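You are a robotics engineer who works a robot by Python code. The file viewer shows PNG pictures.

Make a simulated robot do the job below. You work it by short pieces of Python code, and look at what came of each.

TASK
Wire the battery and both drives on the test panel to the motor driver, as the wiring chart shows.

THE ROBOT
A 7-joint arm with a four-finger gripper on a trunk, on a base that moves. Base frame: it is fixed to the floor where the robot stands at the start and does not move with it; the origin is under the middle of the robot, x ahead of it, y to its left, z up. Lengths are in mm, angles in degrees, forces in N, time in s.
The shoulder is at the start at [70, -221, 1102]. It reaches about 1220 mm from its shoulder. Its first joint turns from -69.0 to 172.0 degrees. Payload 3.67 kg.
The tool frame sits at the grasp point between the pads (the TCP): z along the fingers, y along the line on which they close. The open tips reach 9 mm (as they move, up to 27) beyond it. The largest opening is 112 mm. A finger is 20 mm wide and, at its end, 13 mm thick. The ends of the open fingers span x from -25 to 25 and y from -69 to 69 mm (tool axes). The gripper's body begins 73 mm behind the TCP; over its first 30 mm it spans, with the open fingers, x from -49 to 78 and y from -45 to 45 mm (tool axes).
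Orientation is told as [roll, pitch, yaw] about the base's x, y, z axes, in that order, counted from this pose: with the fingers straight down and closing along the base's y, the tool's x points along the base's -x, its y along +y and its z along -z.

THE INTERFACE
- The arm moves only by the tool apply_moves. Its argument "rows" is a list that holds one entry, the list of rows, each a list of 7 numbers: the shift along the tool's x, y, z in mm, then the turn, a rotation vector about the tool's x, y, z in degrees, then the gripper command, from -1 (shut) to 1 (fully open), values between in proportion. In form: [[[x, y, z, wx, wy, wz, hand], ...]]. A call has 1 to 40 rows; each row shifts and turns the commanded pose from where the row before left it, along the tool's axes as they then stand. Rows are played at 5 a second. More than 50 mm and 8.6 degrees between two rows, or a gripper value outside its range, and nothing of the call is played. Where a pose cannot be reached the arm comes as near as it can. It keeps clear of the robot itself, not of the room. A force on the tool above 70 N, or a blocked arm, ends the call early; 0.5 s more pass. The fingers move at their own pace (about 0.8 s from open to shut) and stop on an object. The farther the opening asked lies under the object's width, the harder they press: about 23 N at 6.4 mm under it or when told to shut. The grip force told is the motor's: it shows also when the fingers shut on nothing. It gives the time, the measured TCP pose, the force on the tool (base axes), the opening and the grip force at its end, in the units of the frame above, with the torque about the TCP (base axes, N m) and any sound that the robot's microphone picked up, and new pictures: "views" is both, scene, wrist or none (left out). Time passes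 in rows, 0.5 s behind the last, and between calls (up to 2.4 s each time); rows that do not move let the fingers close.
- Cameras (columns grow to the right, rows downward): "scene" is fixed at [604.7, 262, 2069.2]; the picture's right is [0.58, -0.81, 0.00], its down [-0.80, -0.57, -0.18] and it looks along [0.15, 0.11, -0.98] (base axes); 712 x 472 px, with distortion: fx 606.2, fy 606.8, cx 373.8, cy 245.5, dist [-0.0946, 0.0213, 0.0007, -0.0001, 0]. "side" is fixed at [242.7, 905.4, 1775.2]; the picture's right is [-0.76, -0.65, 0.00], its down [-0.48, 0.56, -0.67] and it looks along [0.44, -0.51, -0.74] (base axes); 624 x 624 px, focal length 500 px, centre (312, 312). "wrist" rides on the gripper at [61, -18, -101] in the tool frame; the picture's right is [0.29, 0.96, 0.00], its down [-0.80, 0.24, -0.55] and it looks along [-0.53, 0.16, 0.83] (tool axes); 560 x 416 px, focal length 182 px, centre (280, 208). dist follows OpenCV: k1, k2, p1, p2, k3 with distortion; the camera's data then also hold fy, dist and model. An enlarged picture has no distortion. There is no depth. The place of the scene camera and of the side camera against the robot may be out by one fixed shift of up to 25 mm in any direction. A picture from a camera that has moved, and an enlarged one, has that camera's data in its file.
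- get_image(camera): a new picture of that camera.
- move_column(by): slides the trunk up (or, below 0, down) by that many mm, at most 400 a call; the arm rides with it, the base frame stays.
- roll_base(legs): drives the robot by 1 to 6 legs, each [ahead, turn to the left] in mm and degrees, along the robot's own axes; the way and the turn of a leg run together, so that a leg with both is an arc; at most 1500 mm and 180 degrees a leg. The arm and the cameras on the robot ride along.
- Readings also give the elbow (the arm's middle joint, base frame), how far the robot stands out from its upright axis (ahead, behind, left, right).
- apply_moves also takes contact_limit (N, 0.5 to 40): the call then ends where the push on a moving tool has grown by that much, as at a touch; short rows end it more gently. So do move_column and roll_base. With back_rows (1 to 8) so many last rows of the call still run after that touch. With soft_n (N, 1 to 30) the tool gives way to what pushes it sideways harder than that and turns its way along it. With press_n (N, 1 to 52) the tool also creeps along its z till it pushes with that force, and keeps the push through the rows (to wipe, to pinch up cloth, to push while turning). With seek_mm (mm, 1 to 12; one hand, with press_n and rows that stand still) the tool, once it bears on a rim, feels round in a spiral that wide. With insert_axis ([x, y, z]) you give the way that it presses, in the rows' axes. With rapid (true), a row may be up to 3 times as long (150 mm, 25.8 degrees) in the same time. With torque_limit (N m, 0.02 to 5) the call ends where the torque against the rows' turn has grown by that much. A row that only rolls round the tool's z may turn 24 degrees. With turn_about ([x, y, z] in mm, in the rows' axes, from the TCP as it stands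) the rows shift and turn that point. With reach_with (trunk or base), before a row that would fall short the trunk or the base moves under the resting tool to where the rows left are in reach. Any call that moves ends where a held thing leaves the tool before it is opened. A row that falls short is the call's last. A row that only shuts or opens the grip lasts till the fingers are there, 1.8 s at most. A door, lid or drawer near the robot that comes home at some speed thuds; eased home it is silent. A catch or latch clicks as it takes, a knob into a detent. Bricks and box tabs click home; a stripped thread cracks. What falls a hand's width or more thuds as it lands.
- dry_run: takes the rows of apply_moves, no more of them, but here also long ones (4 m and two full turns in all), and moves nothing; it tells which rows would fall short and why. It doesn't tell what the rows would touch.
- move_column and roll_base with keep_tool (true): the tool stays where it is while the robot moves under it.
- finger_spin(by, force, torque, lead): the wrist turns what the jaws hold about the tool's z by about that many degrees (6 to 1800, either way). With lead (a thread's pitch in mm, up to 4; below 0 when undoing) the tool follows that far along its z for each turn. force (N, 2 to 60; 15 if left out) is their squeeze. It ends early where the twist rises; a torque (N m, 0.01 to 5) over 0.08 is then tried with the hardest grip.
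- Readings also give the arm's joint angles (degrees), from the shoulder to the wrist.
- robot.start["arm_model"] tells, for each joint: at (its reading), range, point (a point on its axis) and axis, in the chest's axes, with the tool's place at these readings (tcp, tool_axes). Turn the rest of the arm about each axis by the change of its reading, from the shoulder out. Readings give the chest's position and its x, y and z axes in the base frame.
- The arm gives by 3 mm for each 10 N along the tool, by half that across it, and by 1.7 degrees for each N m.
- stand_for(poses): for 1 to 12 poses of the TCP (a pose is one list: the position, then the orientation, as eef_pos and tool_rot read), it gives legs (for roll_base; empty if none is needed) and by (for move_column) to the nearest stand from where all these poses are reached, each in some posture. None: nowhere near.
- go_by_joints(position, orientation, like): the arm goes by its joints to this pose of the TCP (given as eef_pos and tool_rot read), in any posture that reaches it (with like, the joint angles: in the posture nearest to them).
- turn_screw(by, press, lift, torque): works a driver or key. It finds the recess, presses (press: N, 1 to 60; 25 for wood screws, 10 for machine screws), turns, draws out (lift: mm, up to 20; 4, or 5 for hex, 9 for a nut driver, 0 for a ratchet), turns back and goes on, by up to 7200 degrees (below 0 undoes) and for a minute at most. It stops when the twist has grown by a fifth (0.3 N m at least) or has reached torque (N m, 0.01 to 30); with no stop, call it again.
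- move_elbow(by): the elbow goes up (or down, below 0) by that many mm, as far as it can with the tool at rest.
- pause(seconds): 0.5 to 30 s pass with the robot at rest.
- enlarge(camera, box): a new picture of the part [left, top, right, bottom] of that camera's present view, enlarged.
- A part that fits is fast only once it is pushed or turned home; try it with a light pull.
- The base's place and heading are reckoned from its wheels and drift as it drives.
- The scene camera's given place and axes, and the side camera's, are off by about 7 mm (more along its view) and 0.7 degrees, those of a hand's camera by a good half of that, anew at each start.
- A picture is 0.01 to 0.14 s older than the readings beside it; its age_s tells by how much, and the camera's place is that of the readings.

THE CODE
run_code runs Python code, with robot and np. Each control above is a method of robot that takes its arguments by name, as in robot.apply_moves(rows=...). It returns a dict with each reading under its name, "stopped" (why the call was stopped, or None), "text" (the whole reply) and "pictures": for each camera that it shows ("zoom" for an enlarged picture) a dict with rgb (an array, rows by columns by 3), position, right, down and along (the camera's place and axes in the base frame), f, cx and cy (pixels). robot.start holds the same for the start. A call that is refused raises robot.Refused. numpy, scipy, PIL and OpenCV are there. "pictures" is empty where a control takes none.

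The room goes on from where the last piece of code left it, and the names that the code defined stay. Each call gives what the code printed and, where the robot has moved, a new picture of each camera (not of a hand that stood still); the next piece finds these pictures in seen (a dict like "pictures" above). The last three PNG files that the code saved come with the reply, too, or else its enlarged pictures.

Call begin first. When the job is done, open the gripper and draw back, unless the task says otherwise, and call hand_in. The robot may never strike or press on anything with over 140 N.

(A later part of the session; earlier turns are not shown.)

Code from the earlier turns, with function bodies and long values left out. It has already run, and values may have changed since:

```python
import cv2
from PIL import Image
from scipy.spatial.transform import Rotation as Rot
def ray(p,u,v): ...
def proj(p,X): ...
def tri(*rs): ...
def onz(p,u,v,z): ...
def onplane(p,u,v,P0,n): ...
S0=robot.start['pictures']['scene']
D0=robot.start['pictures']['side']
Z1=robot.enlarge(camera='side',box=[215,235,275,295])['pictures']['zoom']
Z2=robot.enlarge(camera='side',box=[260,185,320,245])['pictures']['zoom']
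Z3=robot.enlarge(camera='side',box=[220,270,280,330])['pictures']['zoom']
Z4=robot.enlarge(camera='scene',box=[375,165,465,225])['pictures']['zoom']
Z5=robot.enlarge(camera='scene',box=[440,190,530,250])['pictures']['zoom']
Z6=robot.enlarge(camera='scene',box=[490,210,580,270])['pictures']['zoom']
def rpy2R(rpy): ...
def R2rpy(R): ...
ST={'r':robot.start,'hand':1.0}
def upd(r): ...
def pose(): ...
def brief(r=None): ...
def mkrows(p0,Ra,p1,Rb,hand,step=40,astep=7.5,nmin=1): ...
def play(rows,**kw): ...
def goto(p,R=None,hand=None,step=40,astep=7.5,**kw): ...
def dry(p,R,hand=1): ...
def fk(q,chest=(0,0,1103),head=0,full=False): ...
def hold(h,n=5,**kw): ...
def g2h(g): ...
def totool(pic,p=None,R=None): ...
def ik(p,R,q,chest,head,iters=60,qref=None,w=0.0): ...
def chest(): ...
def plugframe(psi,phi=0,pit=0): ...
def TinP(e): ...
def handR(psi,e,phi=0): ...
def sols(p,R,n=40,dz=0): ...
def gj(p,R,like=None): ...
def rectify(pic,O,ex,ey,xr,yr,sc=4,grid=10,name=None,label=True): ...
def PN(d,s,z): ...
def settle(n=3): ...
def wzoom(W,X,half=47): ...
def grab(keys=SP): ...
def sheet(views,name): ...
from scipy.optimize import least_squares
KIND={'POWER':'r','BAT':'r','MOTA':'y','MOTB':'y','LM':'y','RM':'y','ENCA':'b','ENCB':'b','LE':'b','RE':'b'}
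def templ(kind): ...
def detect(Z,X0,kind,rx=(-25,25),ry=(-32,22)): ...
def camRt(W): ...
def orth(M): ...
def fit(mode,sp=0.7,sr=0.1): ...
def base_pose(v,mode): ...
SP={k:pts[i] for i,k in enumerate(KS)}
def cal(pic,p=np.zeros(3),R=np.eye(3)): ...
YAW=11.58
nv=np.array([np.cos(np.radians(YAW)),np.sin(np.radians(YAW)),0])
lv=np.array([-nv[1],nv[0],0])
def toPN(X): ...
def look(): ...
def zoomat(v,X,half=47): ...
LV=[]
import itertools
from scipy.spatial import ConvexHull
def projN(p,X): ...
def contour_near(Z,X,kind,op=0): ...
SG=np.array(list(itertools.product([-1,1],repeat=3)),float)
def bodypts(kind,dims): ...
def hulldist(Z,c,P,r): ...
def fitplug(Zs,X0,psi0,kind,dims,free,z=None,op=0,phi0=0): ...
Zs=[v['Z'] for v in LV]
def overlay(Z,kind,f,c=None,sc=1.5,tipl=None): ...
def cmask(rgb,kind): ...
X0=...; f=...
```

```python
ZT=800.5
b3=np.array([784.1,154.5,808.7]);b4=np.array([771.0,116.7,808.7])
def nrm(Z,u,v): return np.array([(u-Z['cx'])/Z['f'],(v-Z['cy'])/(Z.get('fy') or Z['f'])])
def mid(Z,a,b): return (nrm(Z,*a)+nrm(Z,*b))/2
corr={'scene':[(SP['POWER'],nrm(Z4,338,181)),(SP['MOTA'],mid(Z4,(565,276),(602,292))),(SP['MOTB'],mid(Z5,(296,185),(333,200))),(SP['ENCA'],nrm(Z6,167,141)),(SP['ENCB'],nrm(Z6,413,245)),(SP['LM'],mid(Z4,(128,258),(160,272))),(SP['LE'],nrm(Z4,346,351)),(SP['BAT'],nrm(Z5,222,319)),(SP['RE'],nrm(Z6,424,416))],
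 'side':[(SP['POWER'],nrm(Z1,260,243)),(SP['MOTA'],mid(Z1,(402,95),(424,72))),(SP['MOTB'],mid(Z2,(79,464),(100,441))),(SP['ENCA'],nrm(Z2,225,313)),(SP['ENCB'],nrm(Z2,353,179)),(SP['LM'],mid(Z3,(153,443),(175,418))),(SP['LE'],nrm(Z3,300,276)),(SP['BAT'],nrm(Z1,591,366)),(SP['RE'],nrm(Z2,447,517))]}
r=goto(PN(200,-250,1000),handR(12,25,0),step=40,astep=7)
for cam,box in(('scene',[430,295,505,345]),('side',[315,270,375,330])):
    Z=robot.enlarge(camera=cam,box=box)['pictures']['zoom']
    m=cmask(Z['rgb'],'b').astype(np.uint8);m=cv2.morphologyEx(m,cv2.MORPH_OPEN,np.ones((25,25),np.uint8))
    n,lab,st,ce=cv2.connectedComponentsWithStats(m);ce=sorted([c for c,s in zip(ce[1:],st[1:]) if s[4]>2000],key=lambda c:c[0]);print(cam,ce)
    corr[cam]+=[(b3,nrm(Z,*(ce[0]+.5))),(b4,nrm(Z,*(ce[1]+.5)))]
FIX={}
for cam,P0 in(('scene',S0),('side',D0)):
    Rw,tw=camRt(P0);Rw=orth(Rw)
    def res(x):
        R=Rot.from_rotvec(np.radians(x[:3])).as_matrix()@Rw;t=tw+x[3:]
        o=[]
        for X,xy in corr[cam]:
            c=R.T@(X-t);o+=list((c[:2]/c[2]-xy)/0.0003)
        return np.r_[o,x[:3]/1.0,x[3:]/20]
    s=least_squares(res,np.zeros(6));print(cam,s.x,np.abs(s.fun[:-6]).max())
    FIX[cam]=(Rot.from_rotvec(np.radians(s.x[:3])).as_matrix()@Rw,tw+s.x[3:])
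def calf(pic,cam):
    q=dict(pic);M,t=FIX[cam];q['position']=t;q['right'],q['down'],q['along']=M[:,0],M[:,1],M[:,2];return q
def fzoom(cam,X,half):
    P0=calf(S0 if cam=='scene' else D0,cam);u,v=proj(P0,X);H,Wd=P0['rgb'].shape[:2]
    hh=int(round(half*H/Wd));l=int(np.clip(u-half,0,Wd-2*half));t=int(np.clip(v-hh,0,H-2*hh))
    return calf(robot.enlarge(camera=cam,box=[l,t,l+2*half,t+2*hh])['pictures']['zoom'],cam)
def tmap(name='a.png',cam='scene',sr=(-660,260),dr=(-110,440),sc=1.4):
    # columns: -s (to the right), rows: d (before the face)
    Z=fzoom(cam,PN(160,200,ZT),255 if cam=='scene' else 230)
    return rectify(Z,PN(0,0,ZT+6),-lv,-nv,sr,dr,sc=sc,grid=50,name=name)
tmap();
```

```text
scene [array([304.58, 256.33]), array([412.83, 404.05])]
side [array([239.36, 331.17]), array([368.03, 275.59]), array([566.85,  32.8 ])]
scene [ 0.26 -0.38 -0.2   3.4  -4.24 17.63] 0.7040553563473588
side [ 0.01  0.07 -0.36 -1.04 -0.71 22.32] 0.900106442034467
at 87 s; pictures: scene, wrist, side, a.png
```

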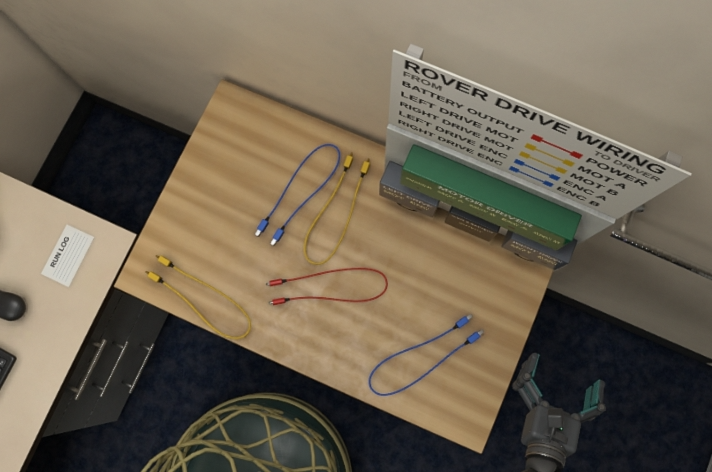

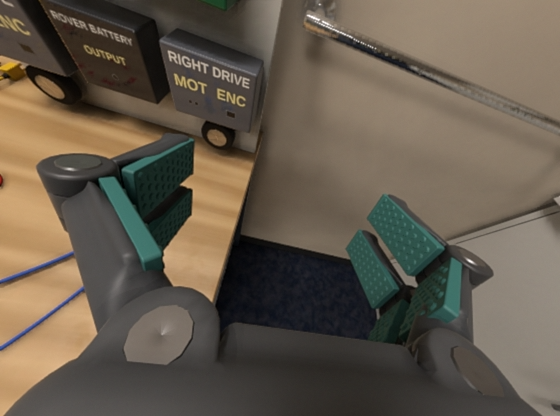

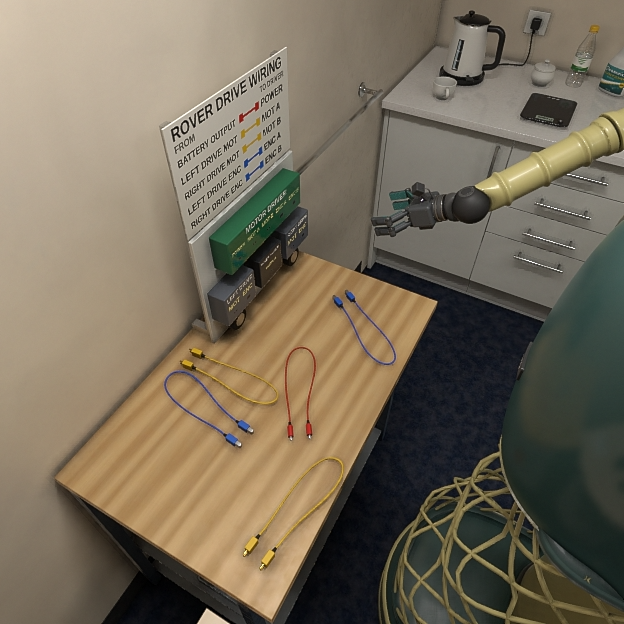

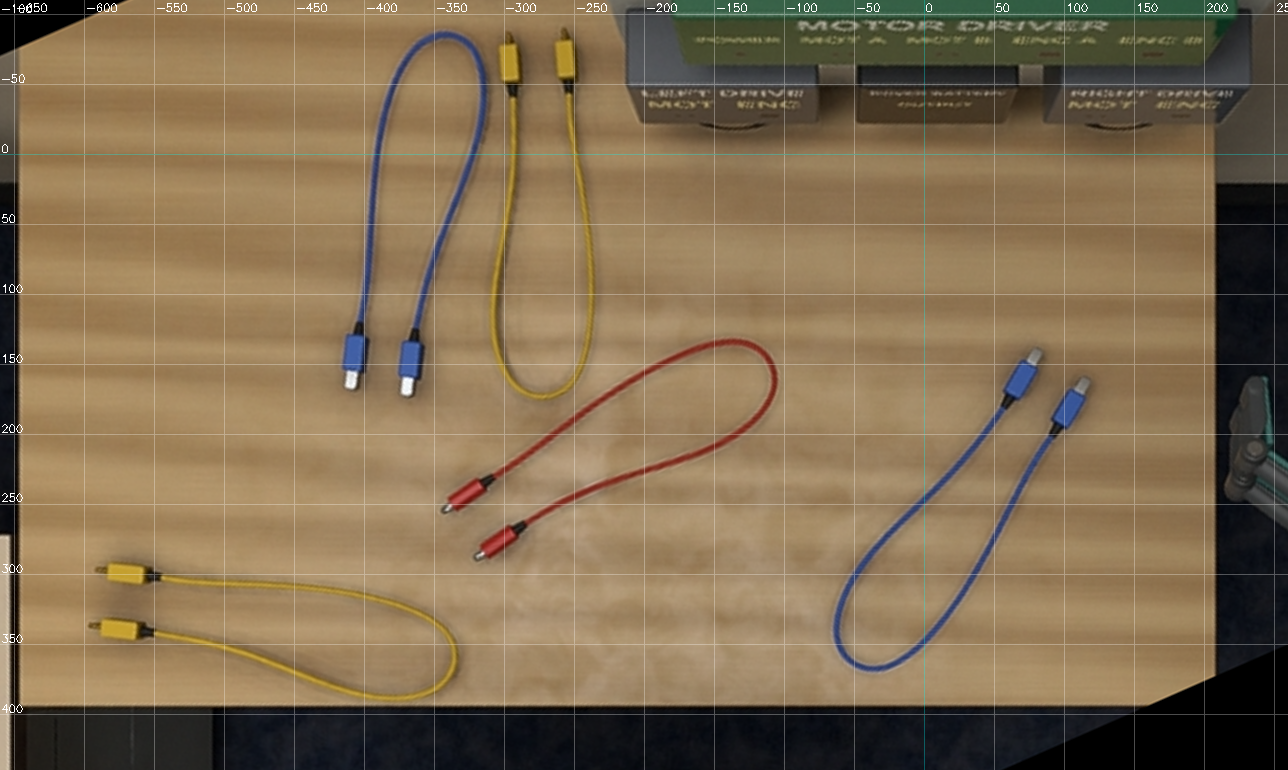

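```python
def est():
    v=look();return v['P']
def touch_down(dist=14,lim=1.5):
    p,R=pose();n=int(dist/1.5)
    r=play(mkrows(p,R,p-[0,0,dist],R,ST['hand'],nmin=n),contact_limit=lim)
    p1,R1=est();print('  touch',p1,ST['r']['wrist_force'],ST['r']['finger_gap']);return p1,R1
Xs=PN(110,40,ZT)
R=handR(YAW+10,70,0)
r=goto(Xs+[0,0,110],R,hand=g2h(13.5),step=30,astep=6);brief()
TT=[]
for g in (13.5,26):
    low=22.5*R[:,2]-25*R[:,0]
    r=goto(Xs-low*[0,0,1]+[0,0,12],R,hand=g2h(g),step=15);hold(g2h(g),3);brief()
    p1,R1=touch_down(18);TT.append((g,p1,R1));print(g,'table if tip 22.5:',(p1+22.5*R1[:,2]-25*R1[:,0])[2])
    goto(pose()[0]+[0,0,15],step=15)
```

```text
t 90.1 pos [813.6, 270.1, 909.8] rot [0.0, 20.0, -158.5] F [-0.2, -0.2, -0.2] T [-0.02, -0.01, 0.01] gap 13.7 gf 0.1 q [63.7, 53.3, 99.2, 117.1, 54.3, 74.5, 55.5] stop None
t 92.2 pos [813.8, 269.6, 842.8] rot [0.0, 20.0, -158.5] F [-0.1, 0.1, -0.1] T [-0.05, 0.01, 0.0] gap 13.7 gf 0.0 q [59.8, 51.8, 96.8, 113.5, 49.4, 69.9, 56.1] stop None
STOPPED stopped in row 7: the force on the tool changed by as much as was asked; the commanded pose now lies on the row's line, as far along as the tool got
  touch [812.85 270.4  833.45] [0.6, 0.9, 1.5] 13.7
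13.5 table if tip 22.5: 803.76011253799
t 96.8 pos [813.9, 269.8, 842.5] rot [0.0, 20.0, -158.5] F [-0.7, -0.4, -0.2] T [-0.01, 0.03, 0.01] gap 25.7 gf 0.1 q [60.2, 51.9, 96.2, 113.6, 49.5, 69.7, 56.3] stop None
STOPPED stopped in row 7: the force on the tool changed by as much as was asked; the commanded pose now lies on the row's line, as far along as the tool got
  touch [811.56 269.27 833.32] [0.4, 0.0, 0.2] 25.7
26 table if tip 22.5: 803.6162463996102
at 100 s; pictures: scene, wrist, side
```

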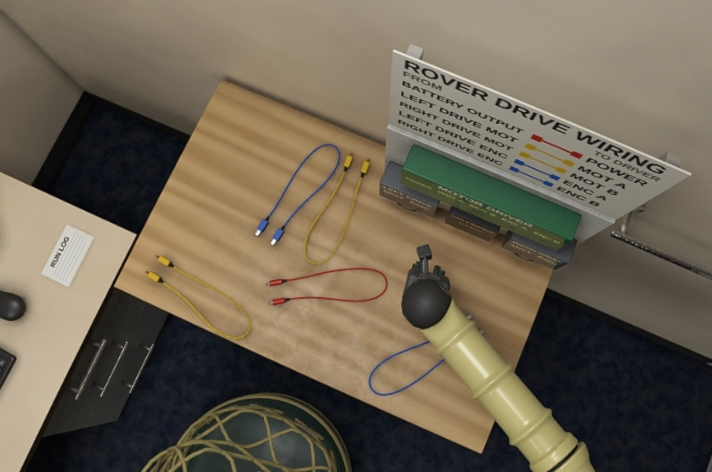

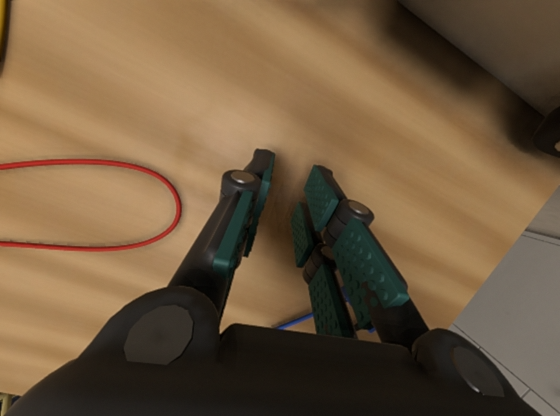

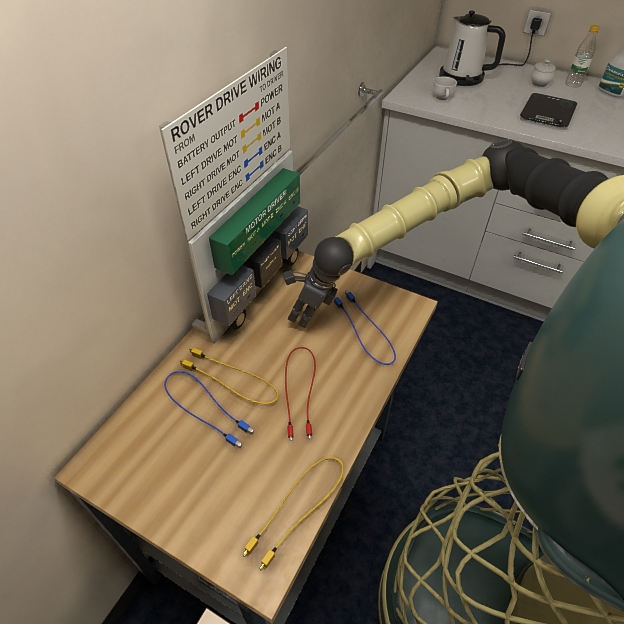

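```python
r=goto(Xs+[0,0,90],step=30)
Xs=PN(90,-10,ZT)
R=handR(YAW+5,18,0)
r=goto(Xs+[0,0,90],R,hand=g2h(13.5),step=30,astep=6);brief()
low=26*R[:,2]-25*R[:,0]
r=goto(Xs-low*[0,0,1]+[0,0,10],R,step=15);hold(ST['hand'],3);brief()
p1,R1=touch_down(15,2.0);TT.append((13.5,p1,R1));print('table if tip 26:',(p1+26*R1[:,2]-25*R1[:,0])[2],ST['r']['ft_torque'])
Zq=fzoom('side',pose()[0]-50*R[:,2],55)
goto(pose()[0]+[0,0,30],step=15);
```

```text
t 102.9 pos [843.4, 224.9, 891.7] rot [-0.2, 72.0, -163.7] F [0.0, -0.1, -0.6] T [0.0, -0.04, 0.0] gap 13.5 gf 0.1 q [41.5, 60.3, 102.5, 120.9, -23.2, 54.9, 94.0] stop None
t 104.7 pos [841.7, 227.1, 840.7] rot [-0.1, 72.1, -163.2] F [-0.4, -0.1, -1.0] T [-0.02, 0.0, 0.03] gap 13.5 gf 0.1 q [38.1, 58.1, 102.1, 116.4, -28.9, 52.8, 97.5] stop None
STOPPED stopped in row 7: the force on the tool changed by as much as was asked; the commanded pose now lies on the row's line, as far along as the tool got
  touch [842.43 226.05 832.01] [-0.4, -0.2, 1.5] 13.5
table if tip 26: 800.232056067578 [0.03, -0.04, 0.02]
at 108 s; pictures: scene, wrist, side, 234_zoom.png
```

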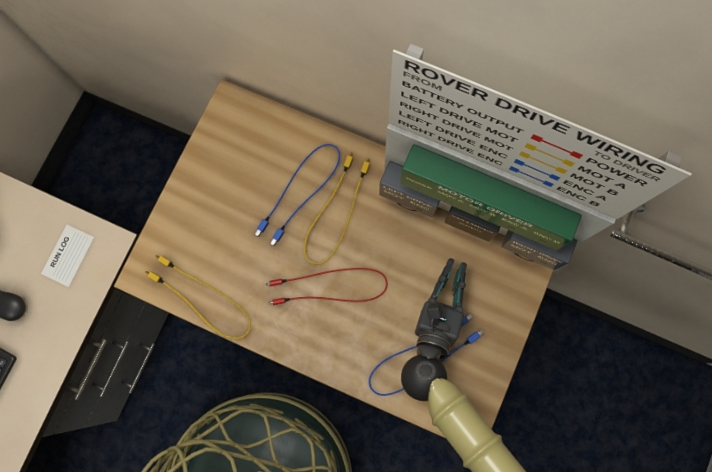

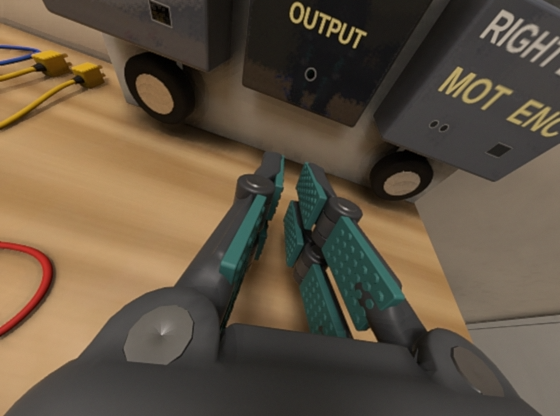

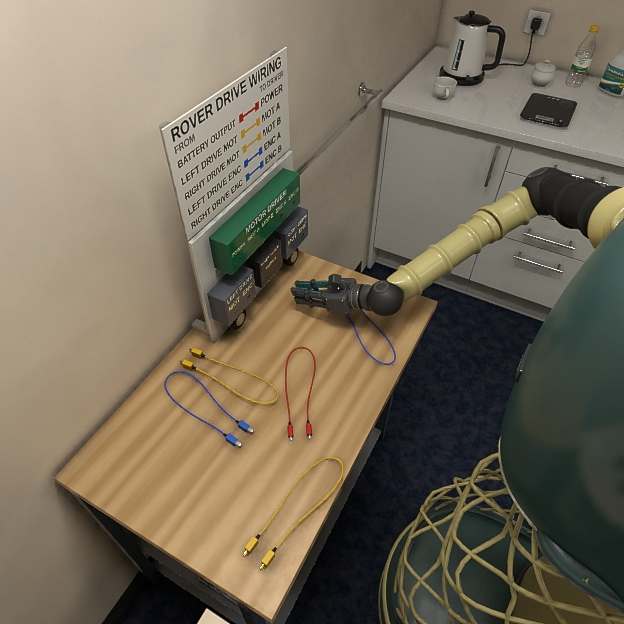

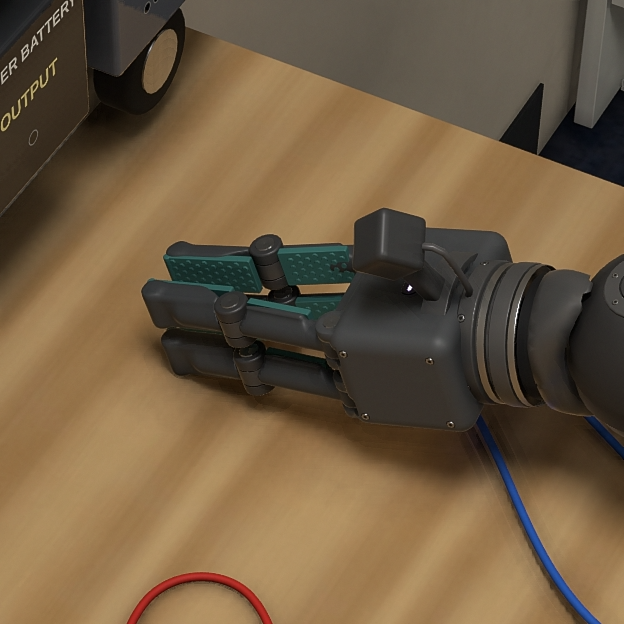

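```python
ZT=800.2;ZTIP=26.3
DIM={'b':[25,13.5,15.8]};TIPL={'b':13.0}
def grasp_pose(c,psi,kind,e=15,margin=1.5,h=0.8):
    R=handR(psi,e,0);a=plugframe(psi)[:,0]
    up=ZTIP*R[:,2]+25*R[:,0];low=ZTIP*R[:,2]-25*R[:,0]
    p=np.array(c,float)+a*(DIM[kind][0]/2-margin-up@a);p[2]=ZT+h-low[2]
    return p,R
def measure(c,psi,kind,phi=0,free=('x','y','psi'),half=47,name='a.png',op=0):
    v=look();Z=zoomat(v,c,half)
    f,e=fitplug([Z],np.array(c,float),psi,kind,DIM[kind],list(free),phi0=phi,op=op)
    if name: Image.fromarray(overlay(Z,kind,f,contour_near(Z,np.array(c,float),kind,op))).save(name)
    print('plug',f[:6],'err %.2f'%e);return f,v
def rel(dp,R=None,cur=None,**kw):
    # shift by dp (base axes) from the commanded pose; turn to R from the estimated orientation
    p0,Ra=cur if cur is not None else pose()
    kw2={k:kw.pop(k) for k in('step','astep','nmin') if k in kw}
    return play(mkrows(p0,Ra,p0+np.array(dp,float),Ra if R is None else R,kw.pop('hand',ST['hand']),**kw2),**kw)
c=np.array([771.0,116.7,ZT+7.9]);psi=-19.3
p,R=grasp_pose(c,psi,'b')
print(dry(p+[0,0,45],R)['text'])
goto(pose()[0]+[0,0,30],step=20)
r=goto(p+[0,0,45],R,hand=g2h(30),step=25,astep=5);brief()
f,v=measure(c,psi,'b')
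```

```text
every row is in reach
t 110.9 pos [749.4, 124.6, 877.4] rot [-1.0, 75.1, 159.7] F [-0.2, 0.7, 0.6] T [0.02, 0.0, -0.04] gap 29.7 gf 0.1 q [30.9, 57.8, 104.9, 127.3, -29.6, 97.0, 102.7] stop None
plug [770.5  116.89 808.1  -19.27   0.     0.  ] err 0.15
at 111 s; pictures: scene, wrist, side, a.png
```

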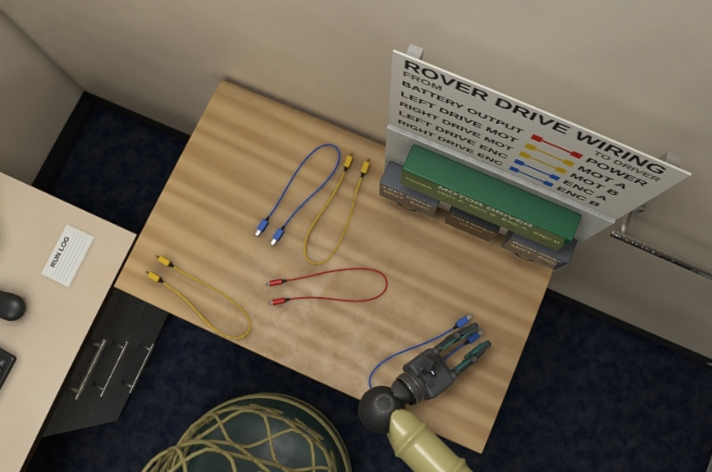

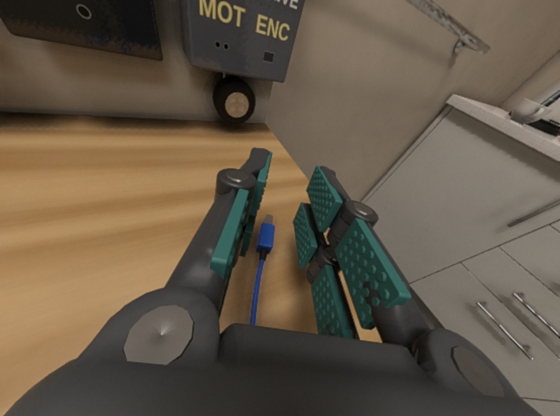

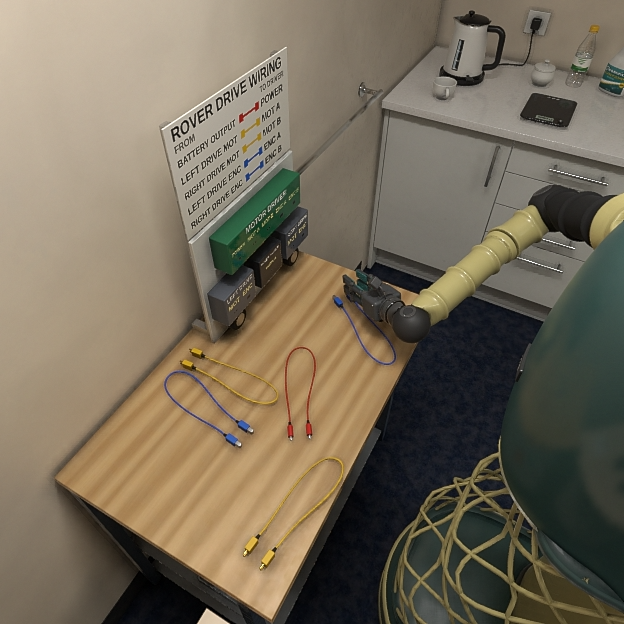

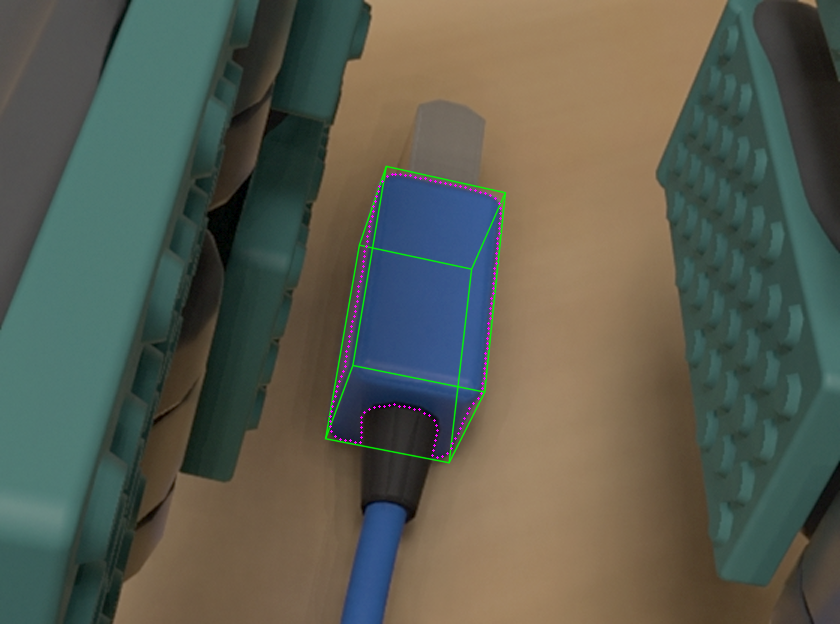

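```python
DIM['b']=[25,13.1,15.8]
def moveto(p,R,v=None,**kw):
    v=v or look();return rel(np.array(p)-v['P'][0],R,cur=v['P'],**kw)
def perr(p,R,v):
    return (np.array(p)-v['P'][0]),np.degrees(Rot.from_matrix(R@v['P'][1].T).as_rotvec())
p,R=grasp_pose(f[:3],f[3],'b')
r=moveto(p+[0,0,5],R,v,step=8,hand=g2h(26),contact_limit=4);brief()
f,v=measure(f[:3],f[3],'b')
p,R=grasp_pose(f[:3],f[3],'b');print(perr(p,R,v))
r=moveto(p,R,v,step=1.5,contact_limit=3);brief()
f,v=measure(f[:3],f[3],'b',name='b.png')
p,R=grasp_pose(f[:3],f[3],'b');print(perr(p,R,v))
```

```text
t 113.4 pos [750.2, 121.8, 835.7] rot [0.5, 74.8, 161.4] F [0.0, -0.8, 0.6] T [-0.03, 0.0, 0.0] gap 25.8 gf 0.1 q [29.2, 56.4, 103.9, 123.3, -31.5, 94.8, 104.9] stop None
plug [769.88 116.55 808.1  -19.43   0.     0.  ] err 0.16
(array([-0.57,  0.16, -3.96]), array([ 0.06, -0.19, -0.41]))
t 114.7 pos [750.7, 123.3, 833.6] rot [1.5, 75.2, 162.0] F [0.1, 0.0, 0.3] T [-0.02, 0.0, 0.03] gap 25.8 gf 0.0 q [29.1, 56.0, 103.7, 122.8, -32.0, 95.4, 104.9] stop None
plug [770.02 116.8  808.1  -19.28   0.     0.  ] err 0.15
(array([-0.69,  0.66, -0.63]), array([0.42, 0.07, 0.33]))
at 115 s; pictures: scene, wrist, side, a.png, b.png
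```

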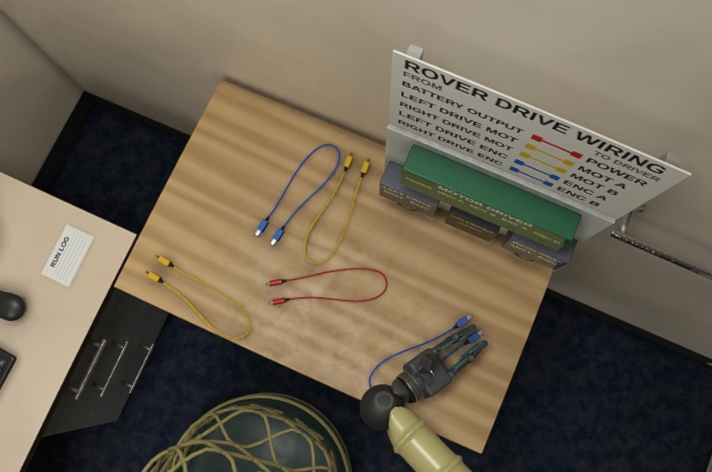

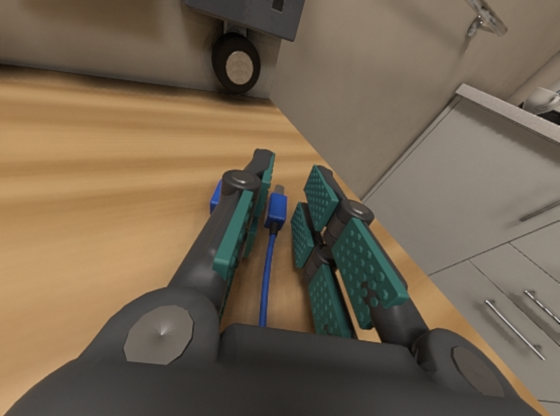

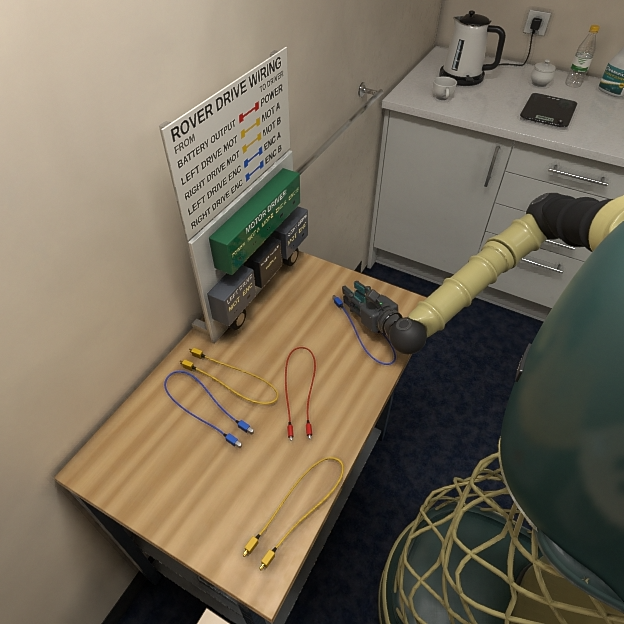

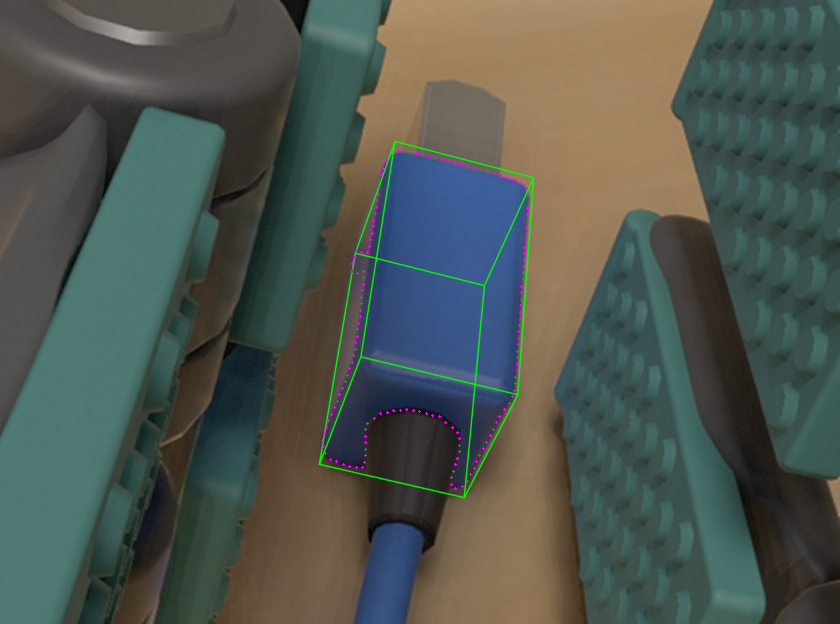

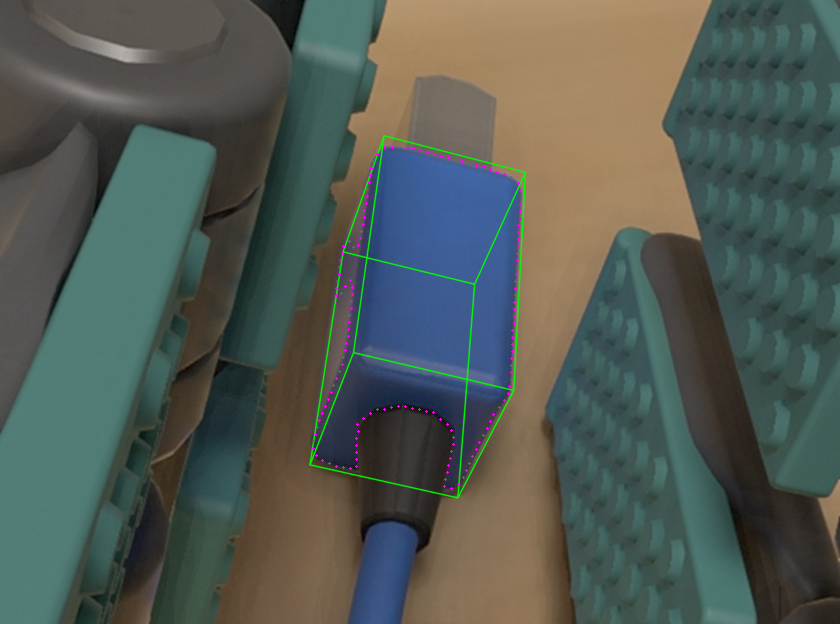

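```python
r=rel([-0.5,0.5,-0.5],nmin=2)
r=hold(g2h(16),2);r=hold(-1,4);brief()
f1,v1=measure(f[:3],f[3],'b',name='a.png')
def inhand(f,v):
    p,R=v['P'];return R.T@(f[:3]-p),R.T@plugframe(*f[3:6])
G=inhand(f1,v1);print(G)
r=rel([0,0,30],step=8);brief()
v=look();Z=zoomat(v,v['P'][0]+v['P'][1]@G[0])
def pl_world(G,v):
    p,R=v['P'];a=Rot.from_matrix(R@G[1]).as_euler('ZYX',degrees=True)
    return np.r_[p+R@G[0],a[0],a[2],a[1]]
Image.fromarray(overlay(Z,'b',np.r_[pl_world(G,v),DIM['b']])).save('b.png')
```

```text
t 117.9 pos [750.0, 122.9, 832.4] rot [-0.3, 75.5, 160.2] F [-0.8, 0.2, -0.6] T [-0.01, -0.01, -0.01] gap 14.1 gf 22.2 q [29.0, 56.0, 103.6, 122.7, -32.4, 95.4, 105.4] stop None
plug [767.04 116.3  808.1  -25.14   0.     0.  ] err 1.63
(array([-18.91,   1.05,  24.04]), array([[ 0.25,  0.02,  0.97],
       [ 0.1 , -1.  , -0.  ],
       [ 0.96,  0.09, -0.25]]))
t 119.6 pos [750.8, 123.6, 862.5] rot [-0.3, 75.5, 160.2] F [-0.6, 0.3, 0.1] T [-0.01, 0.0, 0.03] gap 14.1 gf 23.3 q [30.5, 57.2, 104.1, 125.8, -30.7, 96.7, 103.6] stop None
at 120 s; pictures: scene, wrist, side, a.png, b.png
```

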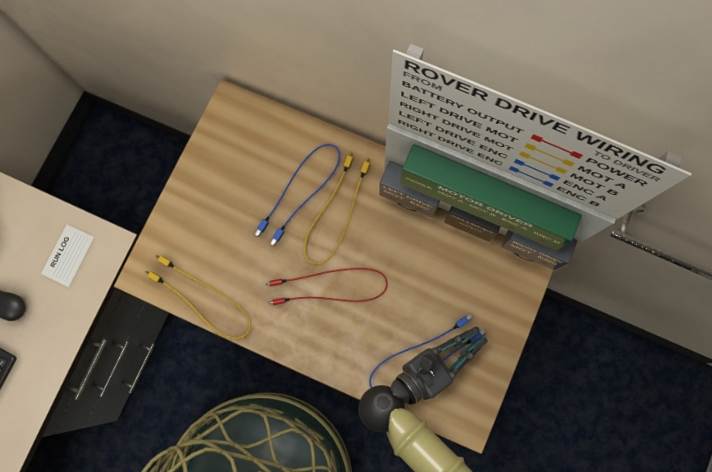

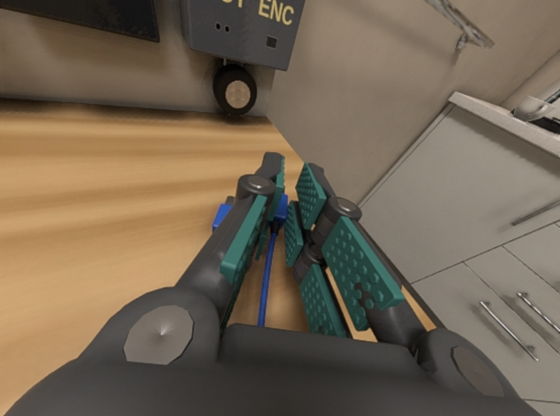

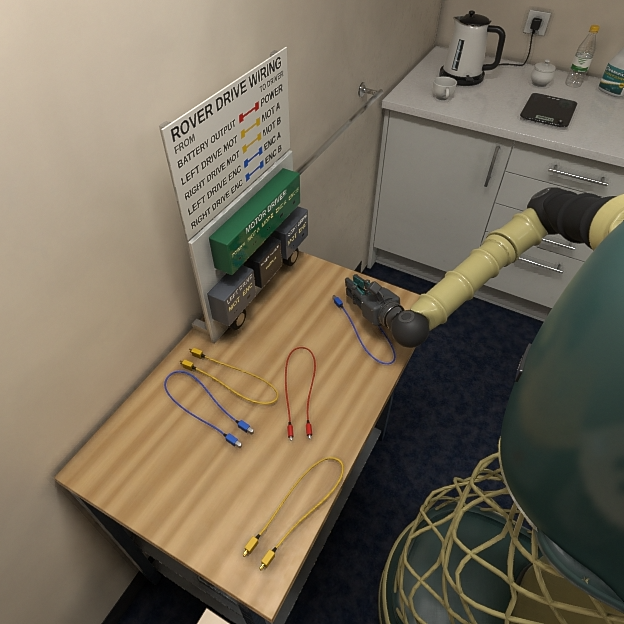

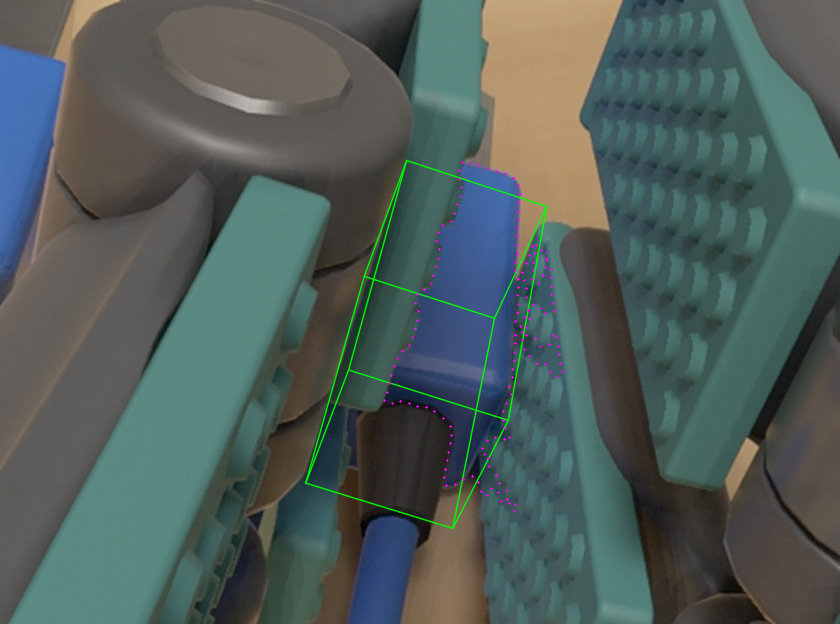

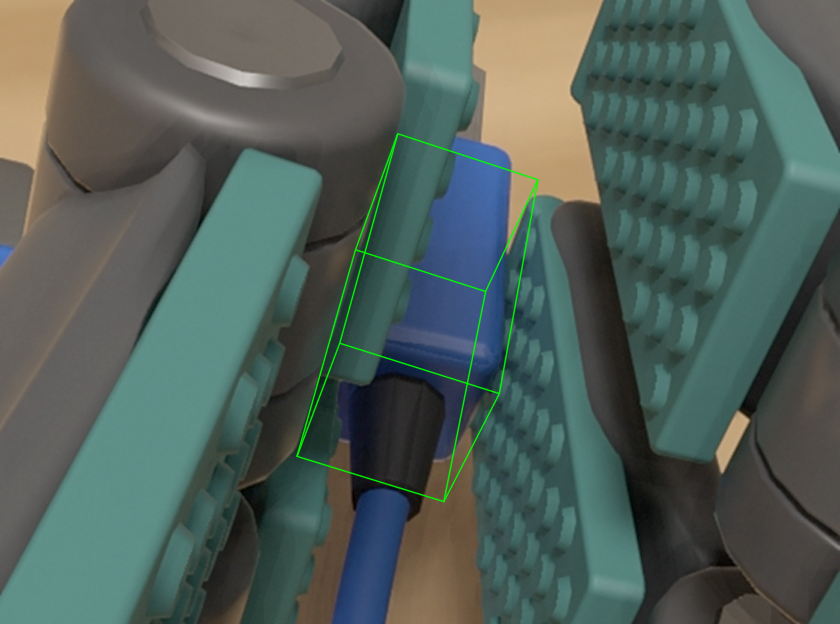

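```python
def Gnom(kind,e=15,margin=1.5,h=0.8):
    c=np.array([0,0,ZT+DIM[kind][2]/2]);p,R=grasp_pose(c,0,kind,e,margin,h)
    return R.T@(c-p),R.T
G=Gnom('b');print(G)
BOX=[235,165,329,235]
def wz(box=BOX): return cal(robot.enlarge(camera='wrist',box=box)['pictures']['zoom'])
def drawbox(im,Z,c,Rp,dims,sc,col=(0,255,0)):
    P=SG*np.array(dims)/2@Rp.T+c;uv=projN(Z,P)*sc-0.5
    for i in range(8):
        for j in range(i):
            if np.abs(SG[i]-SG[j]).sum()==2: cv2.line(im,tuple((uv[i]*8).astype(int)),tuple((uv[j]*8).astype(int)),col,1,cv2.LINE_AA,3)
TIPD={'b':[13,8.5,12.5]}
def show(Z,c,Rp,kind,sc=1.5,extra=()):
    im=cv2.resize(np.ascontiguousarray(Z['rgb']),None,fx=sc,fy=sc,interpolation=cv2.INTER_CUBIC);im=(255*(im/255.)**0.7).astype(np.uint8)
    drawbox(im,Z,c,Rp,DIM[kind],sc);drawbox(im,Z,c+Rp[:,0]*(DIM[kind][0]+TIPD[kind][0])/2,Rp,TIPD[kind],sc,(255,255,0))
    for X in extra:
        uv=proj(Z,X)*sc-0.5;cv2.drawMarker(im,tuple(uv.round().astype(int)),(255,0,255),cv2.MARKER_CROSS,12,1)
    return im
Zref=wz();Image.fromarray(show(Zref,*G,'b',2)).save('a.png')
```

```text
(array([-17.64,   0.  ,  26.34]), array([[ 0.26,  0.  ,  0.97],
       [ 0.  , -1.  ,  0.  ],
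       [ 0.97,  0.  , -0.26]]))
at 120 s; pictures: a.png
```

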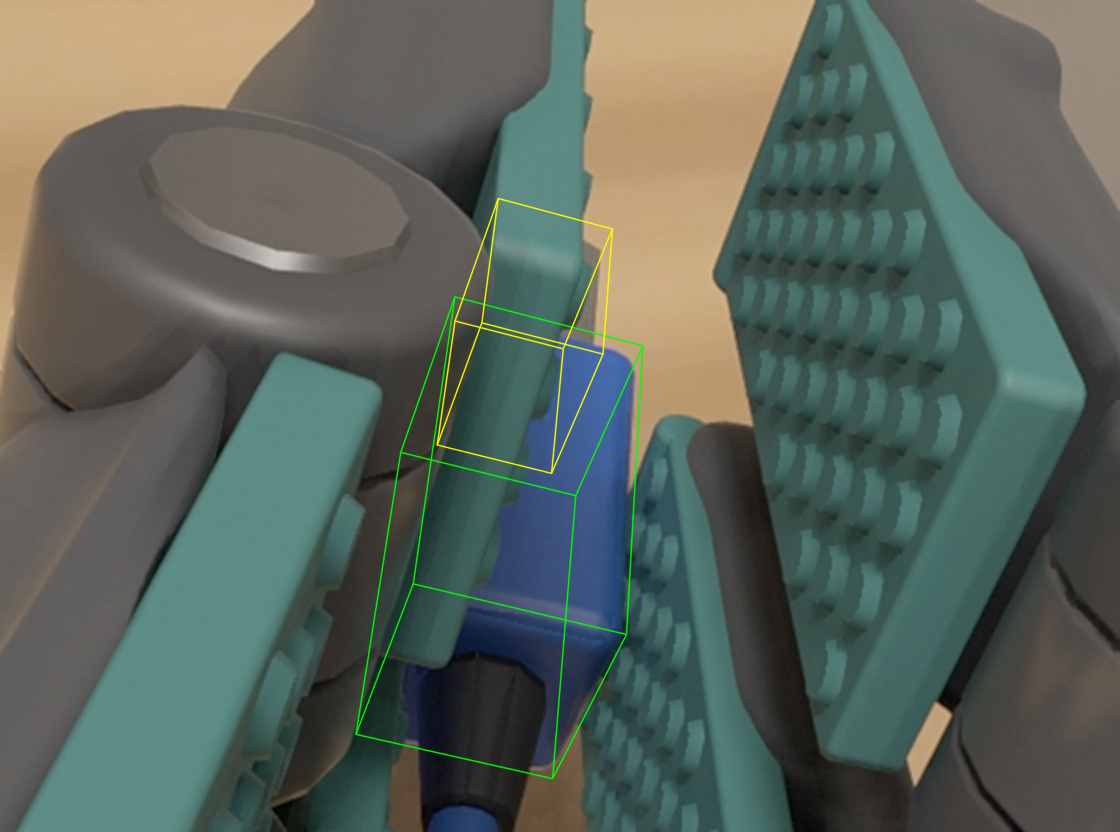

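```python
def tool_for(c,Rp,G):
    R=Rp@G[1].T;return np.array(c)-R@G[0],R
def plug_now(G,P=None):
    p,R=P or pose();return p+R@G[0],R@G[1]
def carry(c,psi,phi,G,step=20,astep=6,**kw):
    # move the held plug along a straight line, turning about it
    c0,Ra=plug_now(G);Rb=plugframe(psi,phi);c=np.array(c,float)
    rv=Rot.from_matrix(Ra.T@Rb).as_rotvec();n=int(max(1,np.ceil(np.linalg.norm(c-c0)/step),np.ceil(np.degrees(np.linalg.norm(rv))/astep)))
    rows=[];pa,Rta=pose()
    for i in range(1,n+1):
        pb,Rtb=tool_for(c0+(c-c0)*i/n,Ra@Rot.from_rotvec(rv*i/n).as_matrix(),G)
        rows+=mkrows(pa,Rta,pb,Rtb,ST['hand'],49,8.5);pa,Rta=pb,Rtb
    return play(rows,**kw)
def sockc(k,gap):
    kind=KIND[k];return SP[k]-nv*(gap+DIM[kind][0]/2)   # gap: from the body's front to the face
r=carry(PN(140,-140,890),YAW,-35,G,step=15,astep=5);brief()
r=carry(sockc('RE',43),YAW,-90,G,step=15,astep=5);brief()
v=look();Zn=wz();Image.fromarray(show(Zn,*G,'b',1.5)).save('a.png')
c,Rp=plug_now(G,v['P']);print(toPN(c))
Zs=fzoom('scene',c,60);Image.fromarray(show(Zs,c,Rp,'b',1.5,[SP['RE']])).save('b.png')
Zs=fzoom('side',c,52);Image.fromarray(show(Zs,c,Rp,'b',1.5,[SP['RE']])).save('c.png')
```

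```text
t 122.5 pos [797.3, 99.0, 909.8] rot [69.5, 52.5, -103.5] F [-0.2, -0.8, 0.8] T [0.01, 0.0, 0.0] gap 14.1 gf 23.3 q [41.9, 71.3, 95.5, 127.2, -33.1, 67.9, 72.4] stop None
t 125.5 pos [880.8, 99.6, 908.6] rot [89.7, -0.2, -93.5] F [0.3, -0.4, -0.2] T [0.01, 0.03, 0.02] gap 14.1 gf 22.8 q [48.9, 63.2, 90.0, 114.9, -40.8, 75.4, 24.6] stop None
[  56.29 -165.69  908.53]
at 126 s; pictures: scene, wrist, side, a.png, b.png, c.png
```

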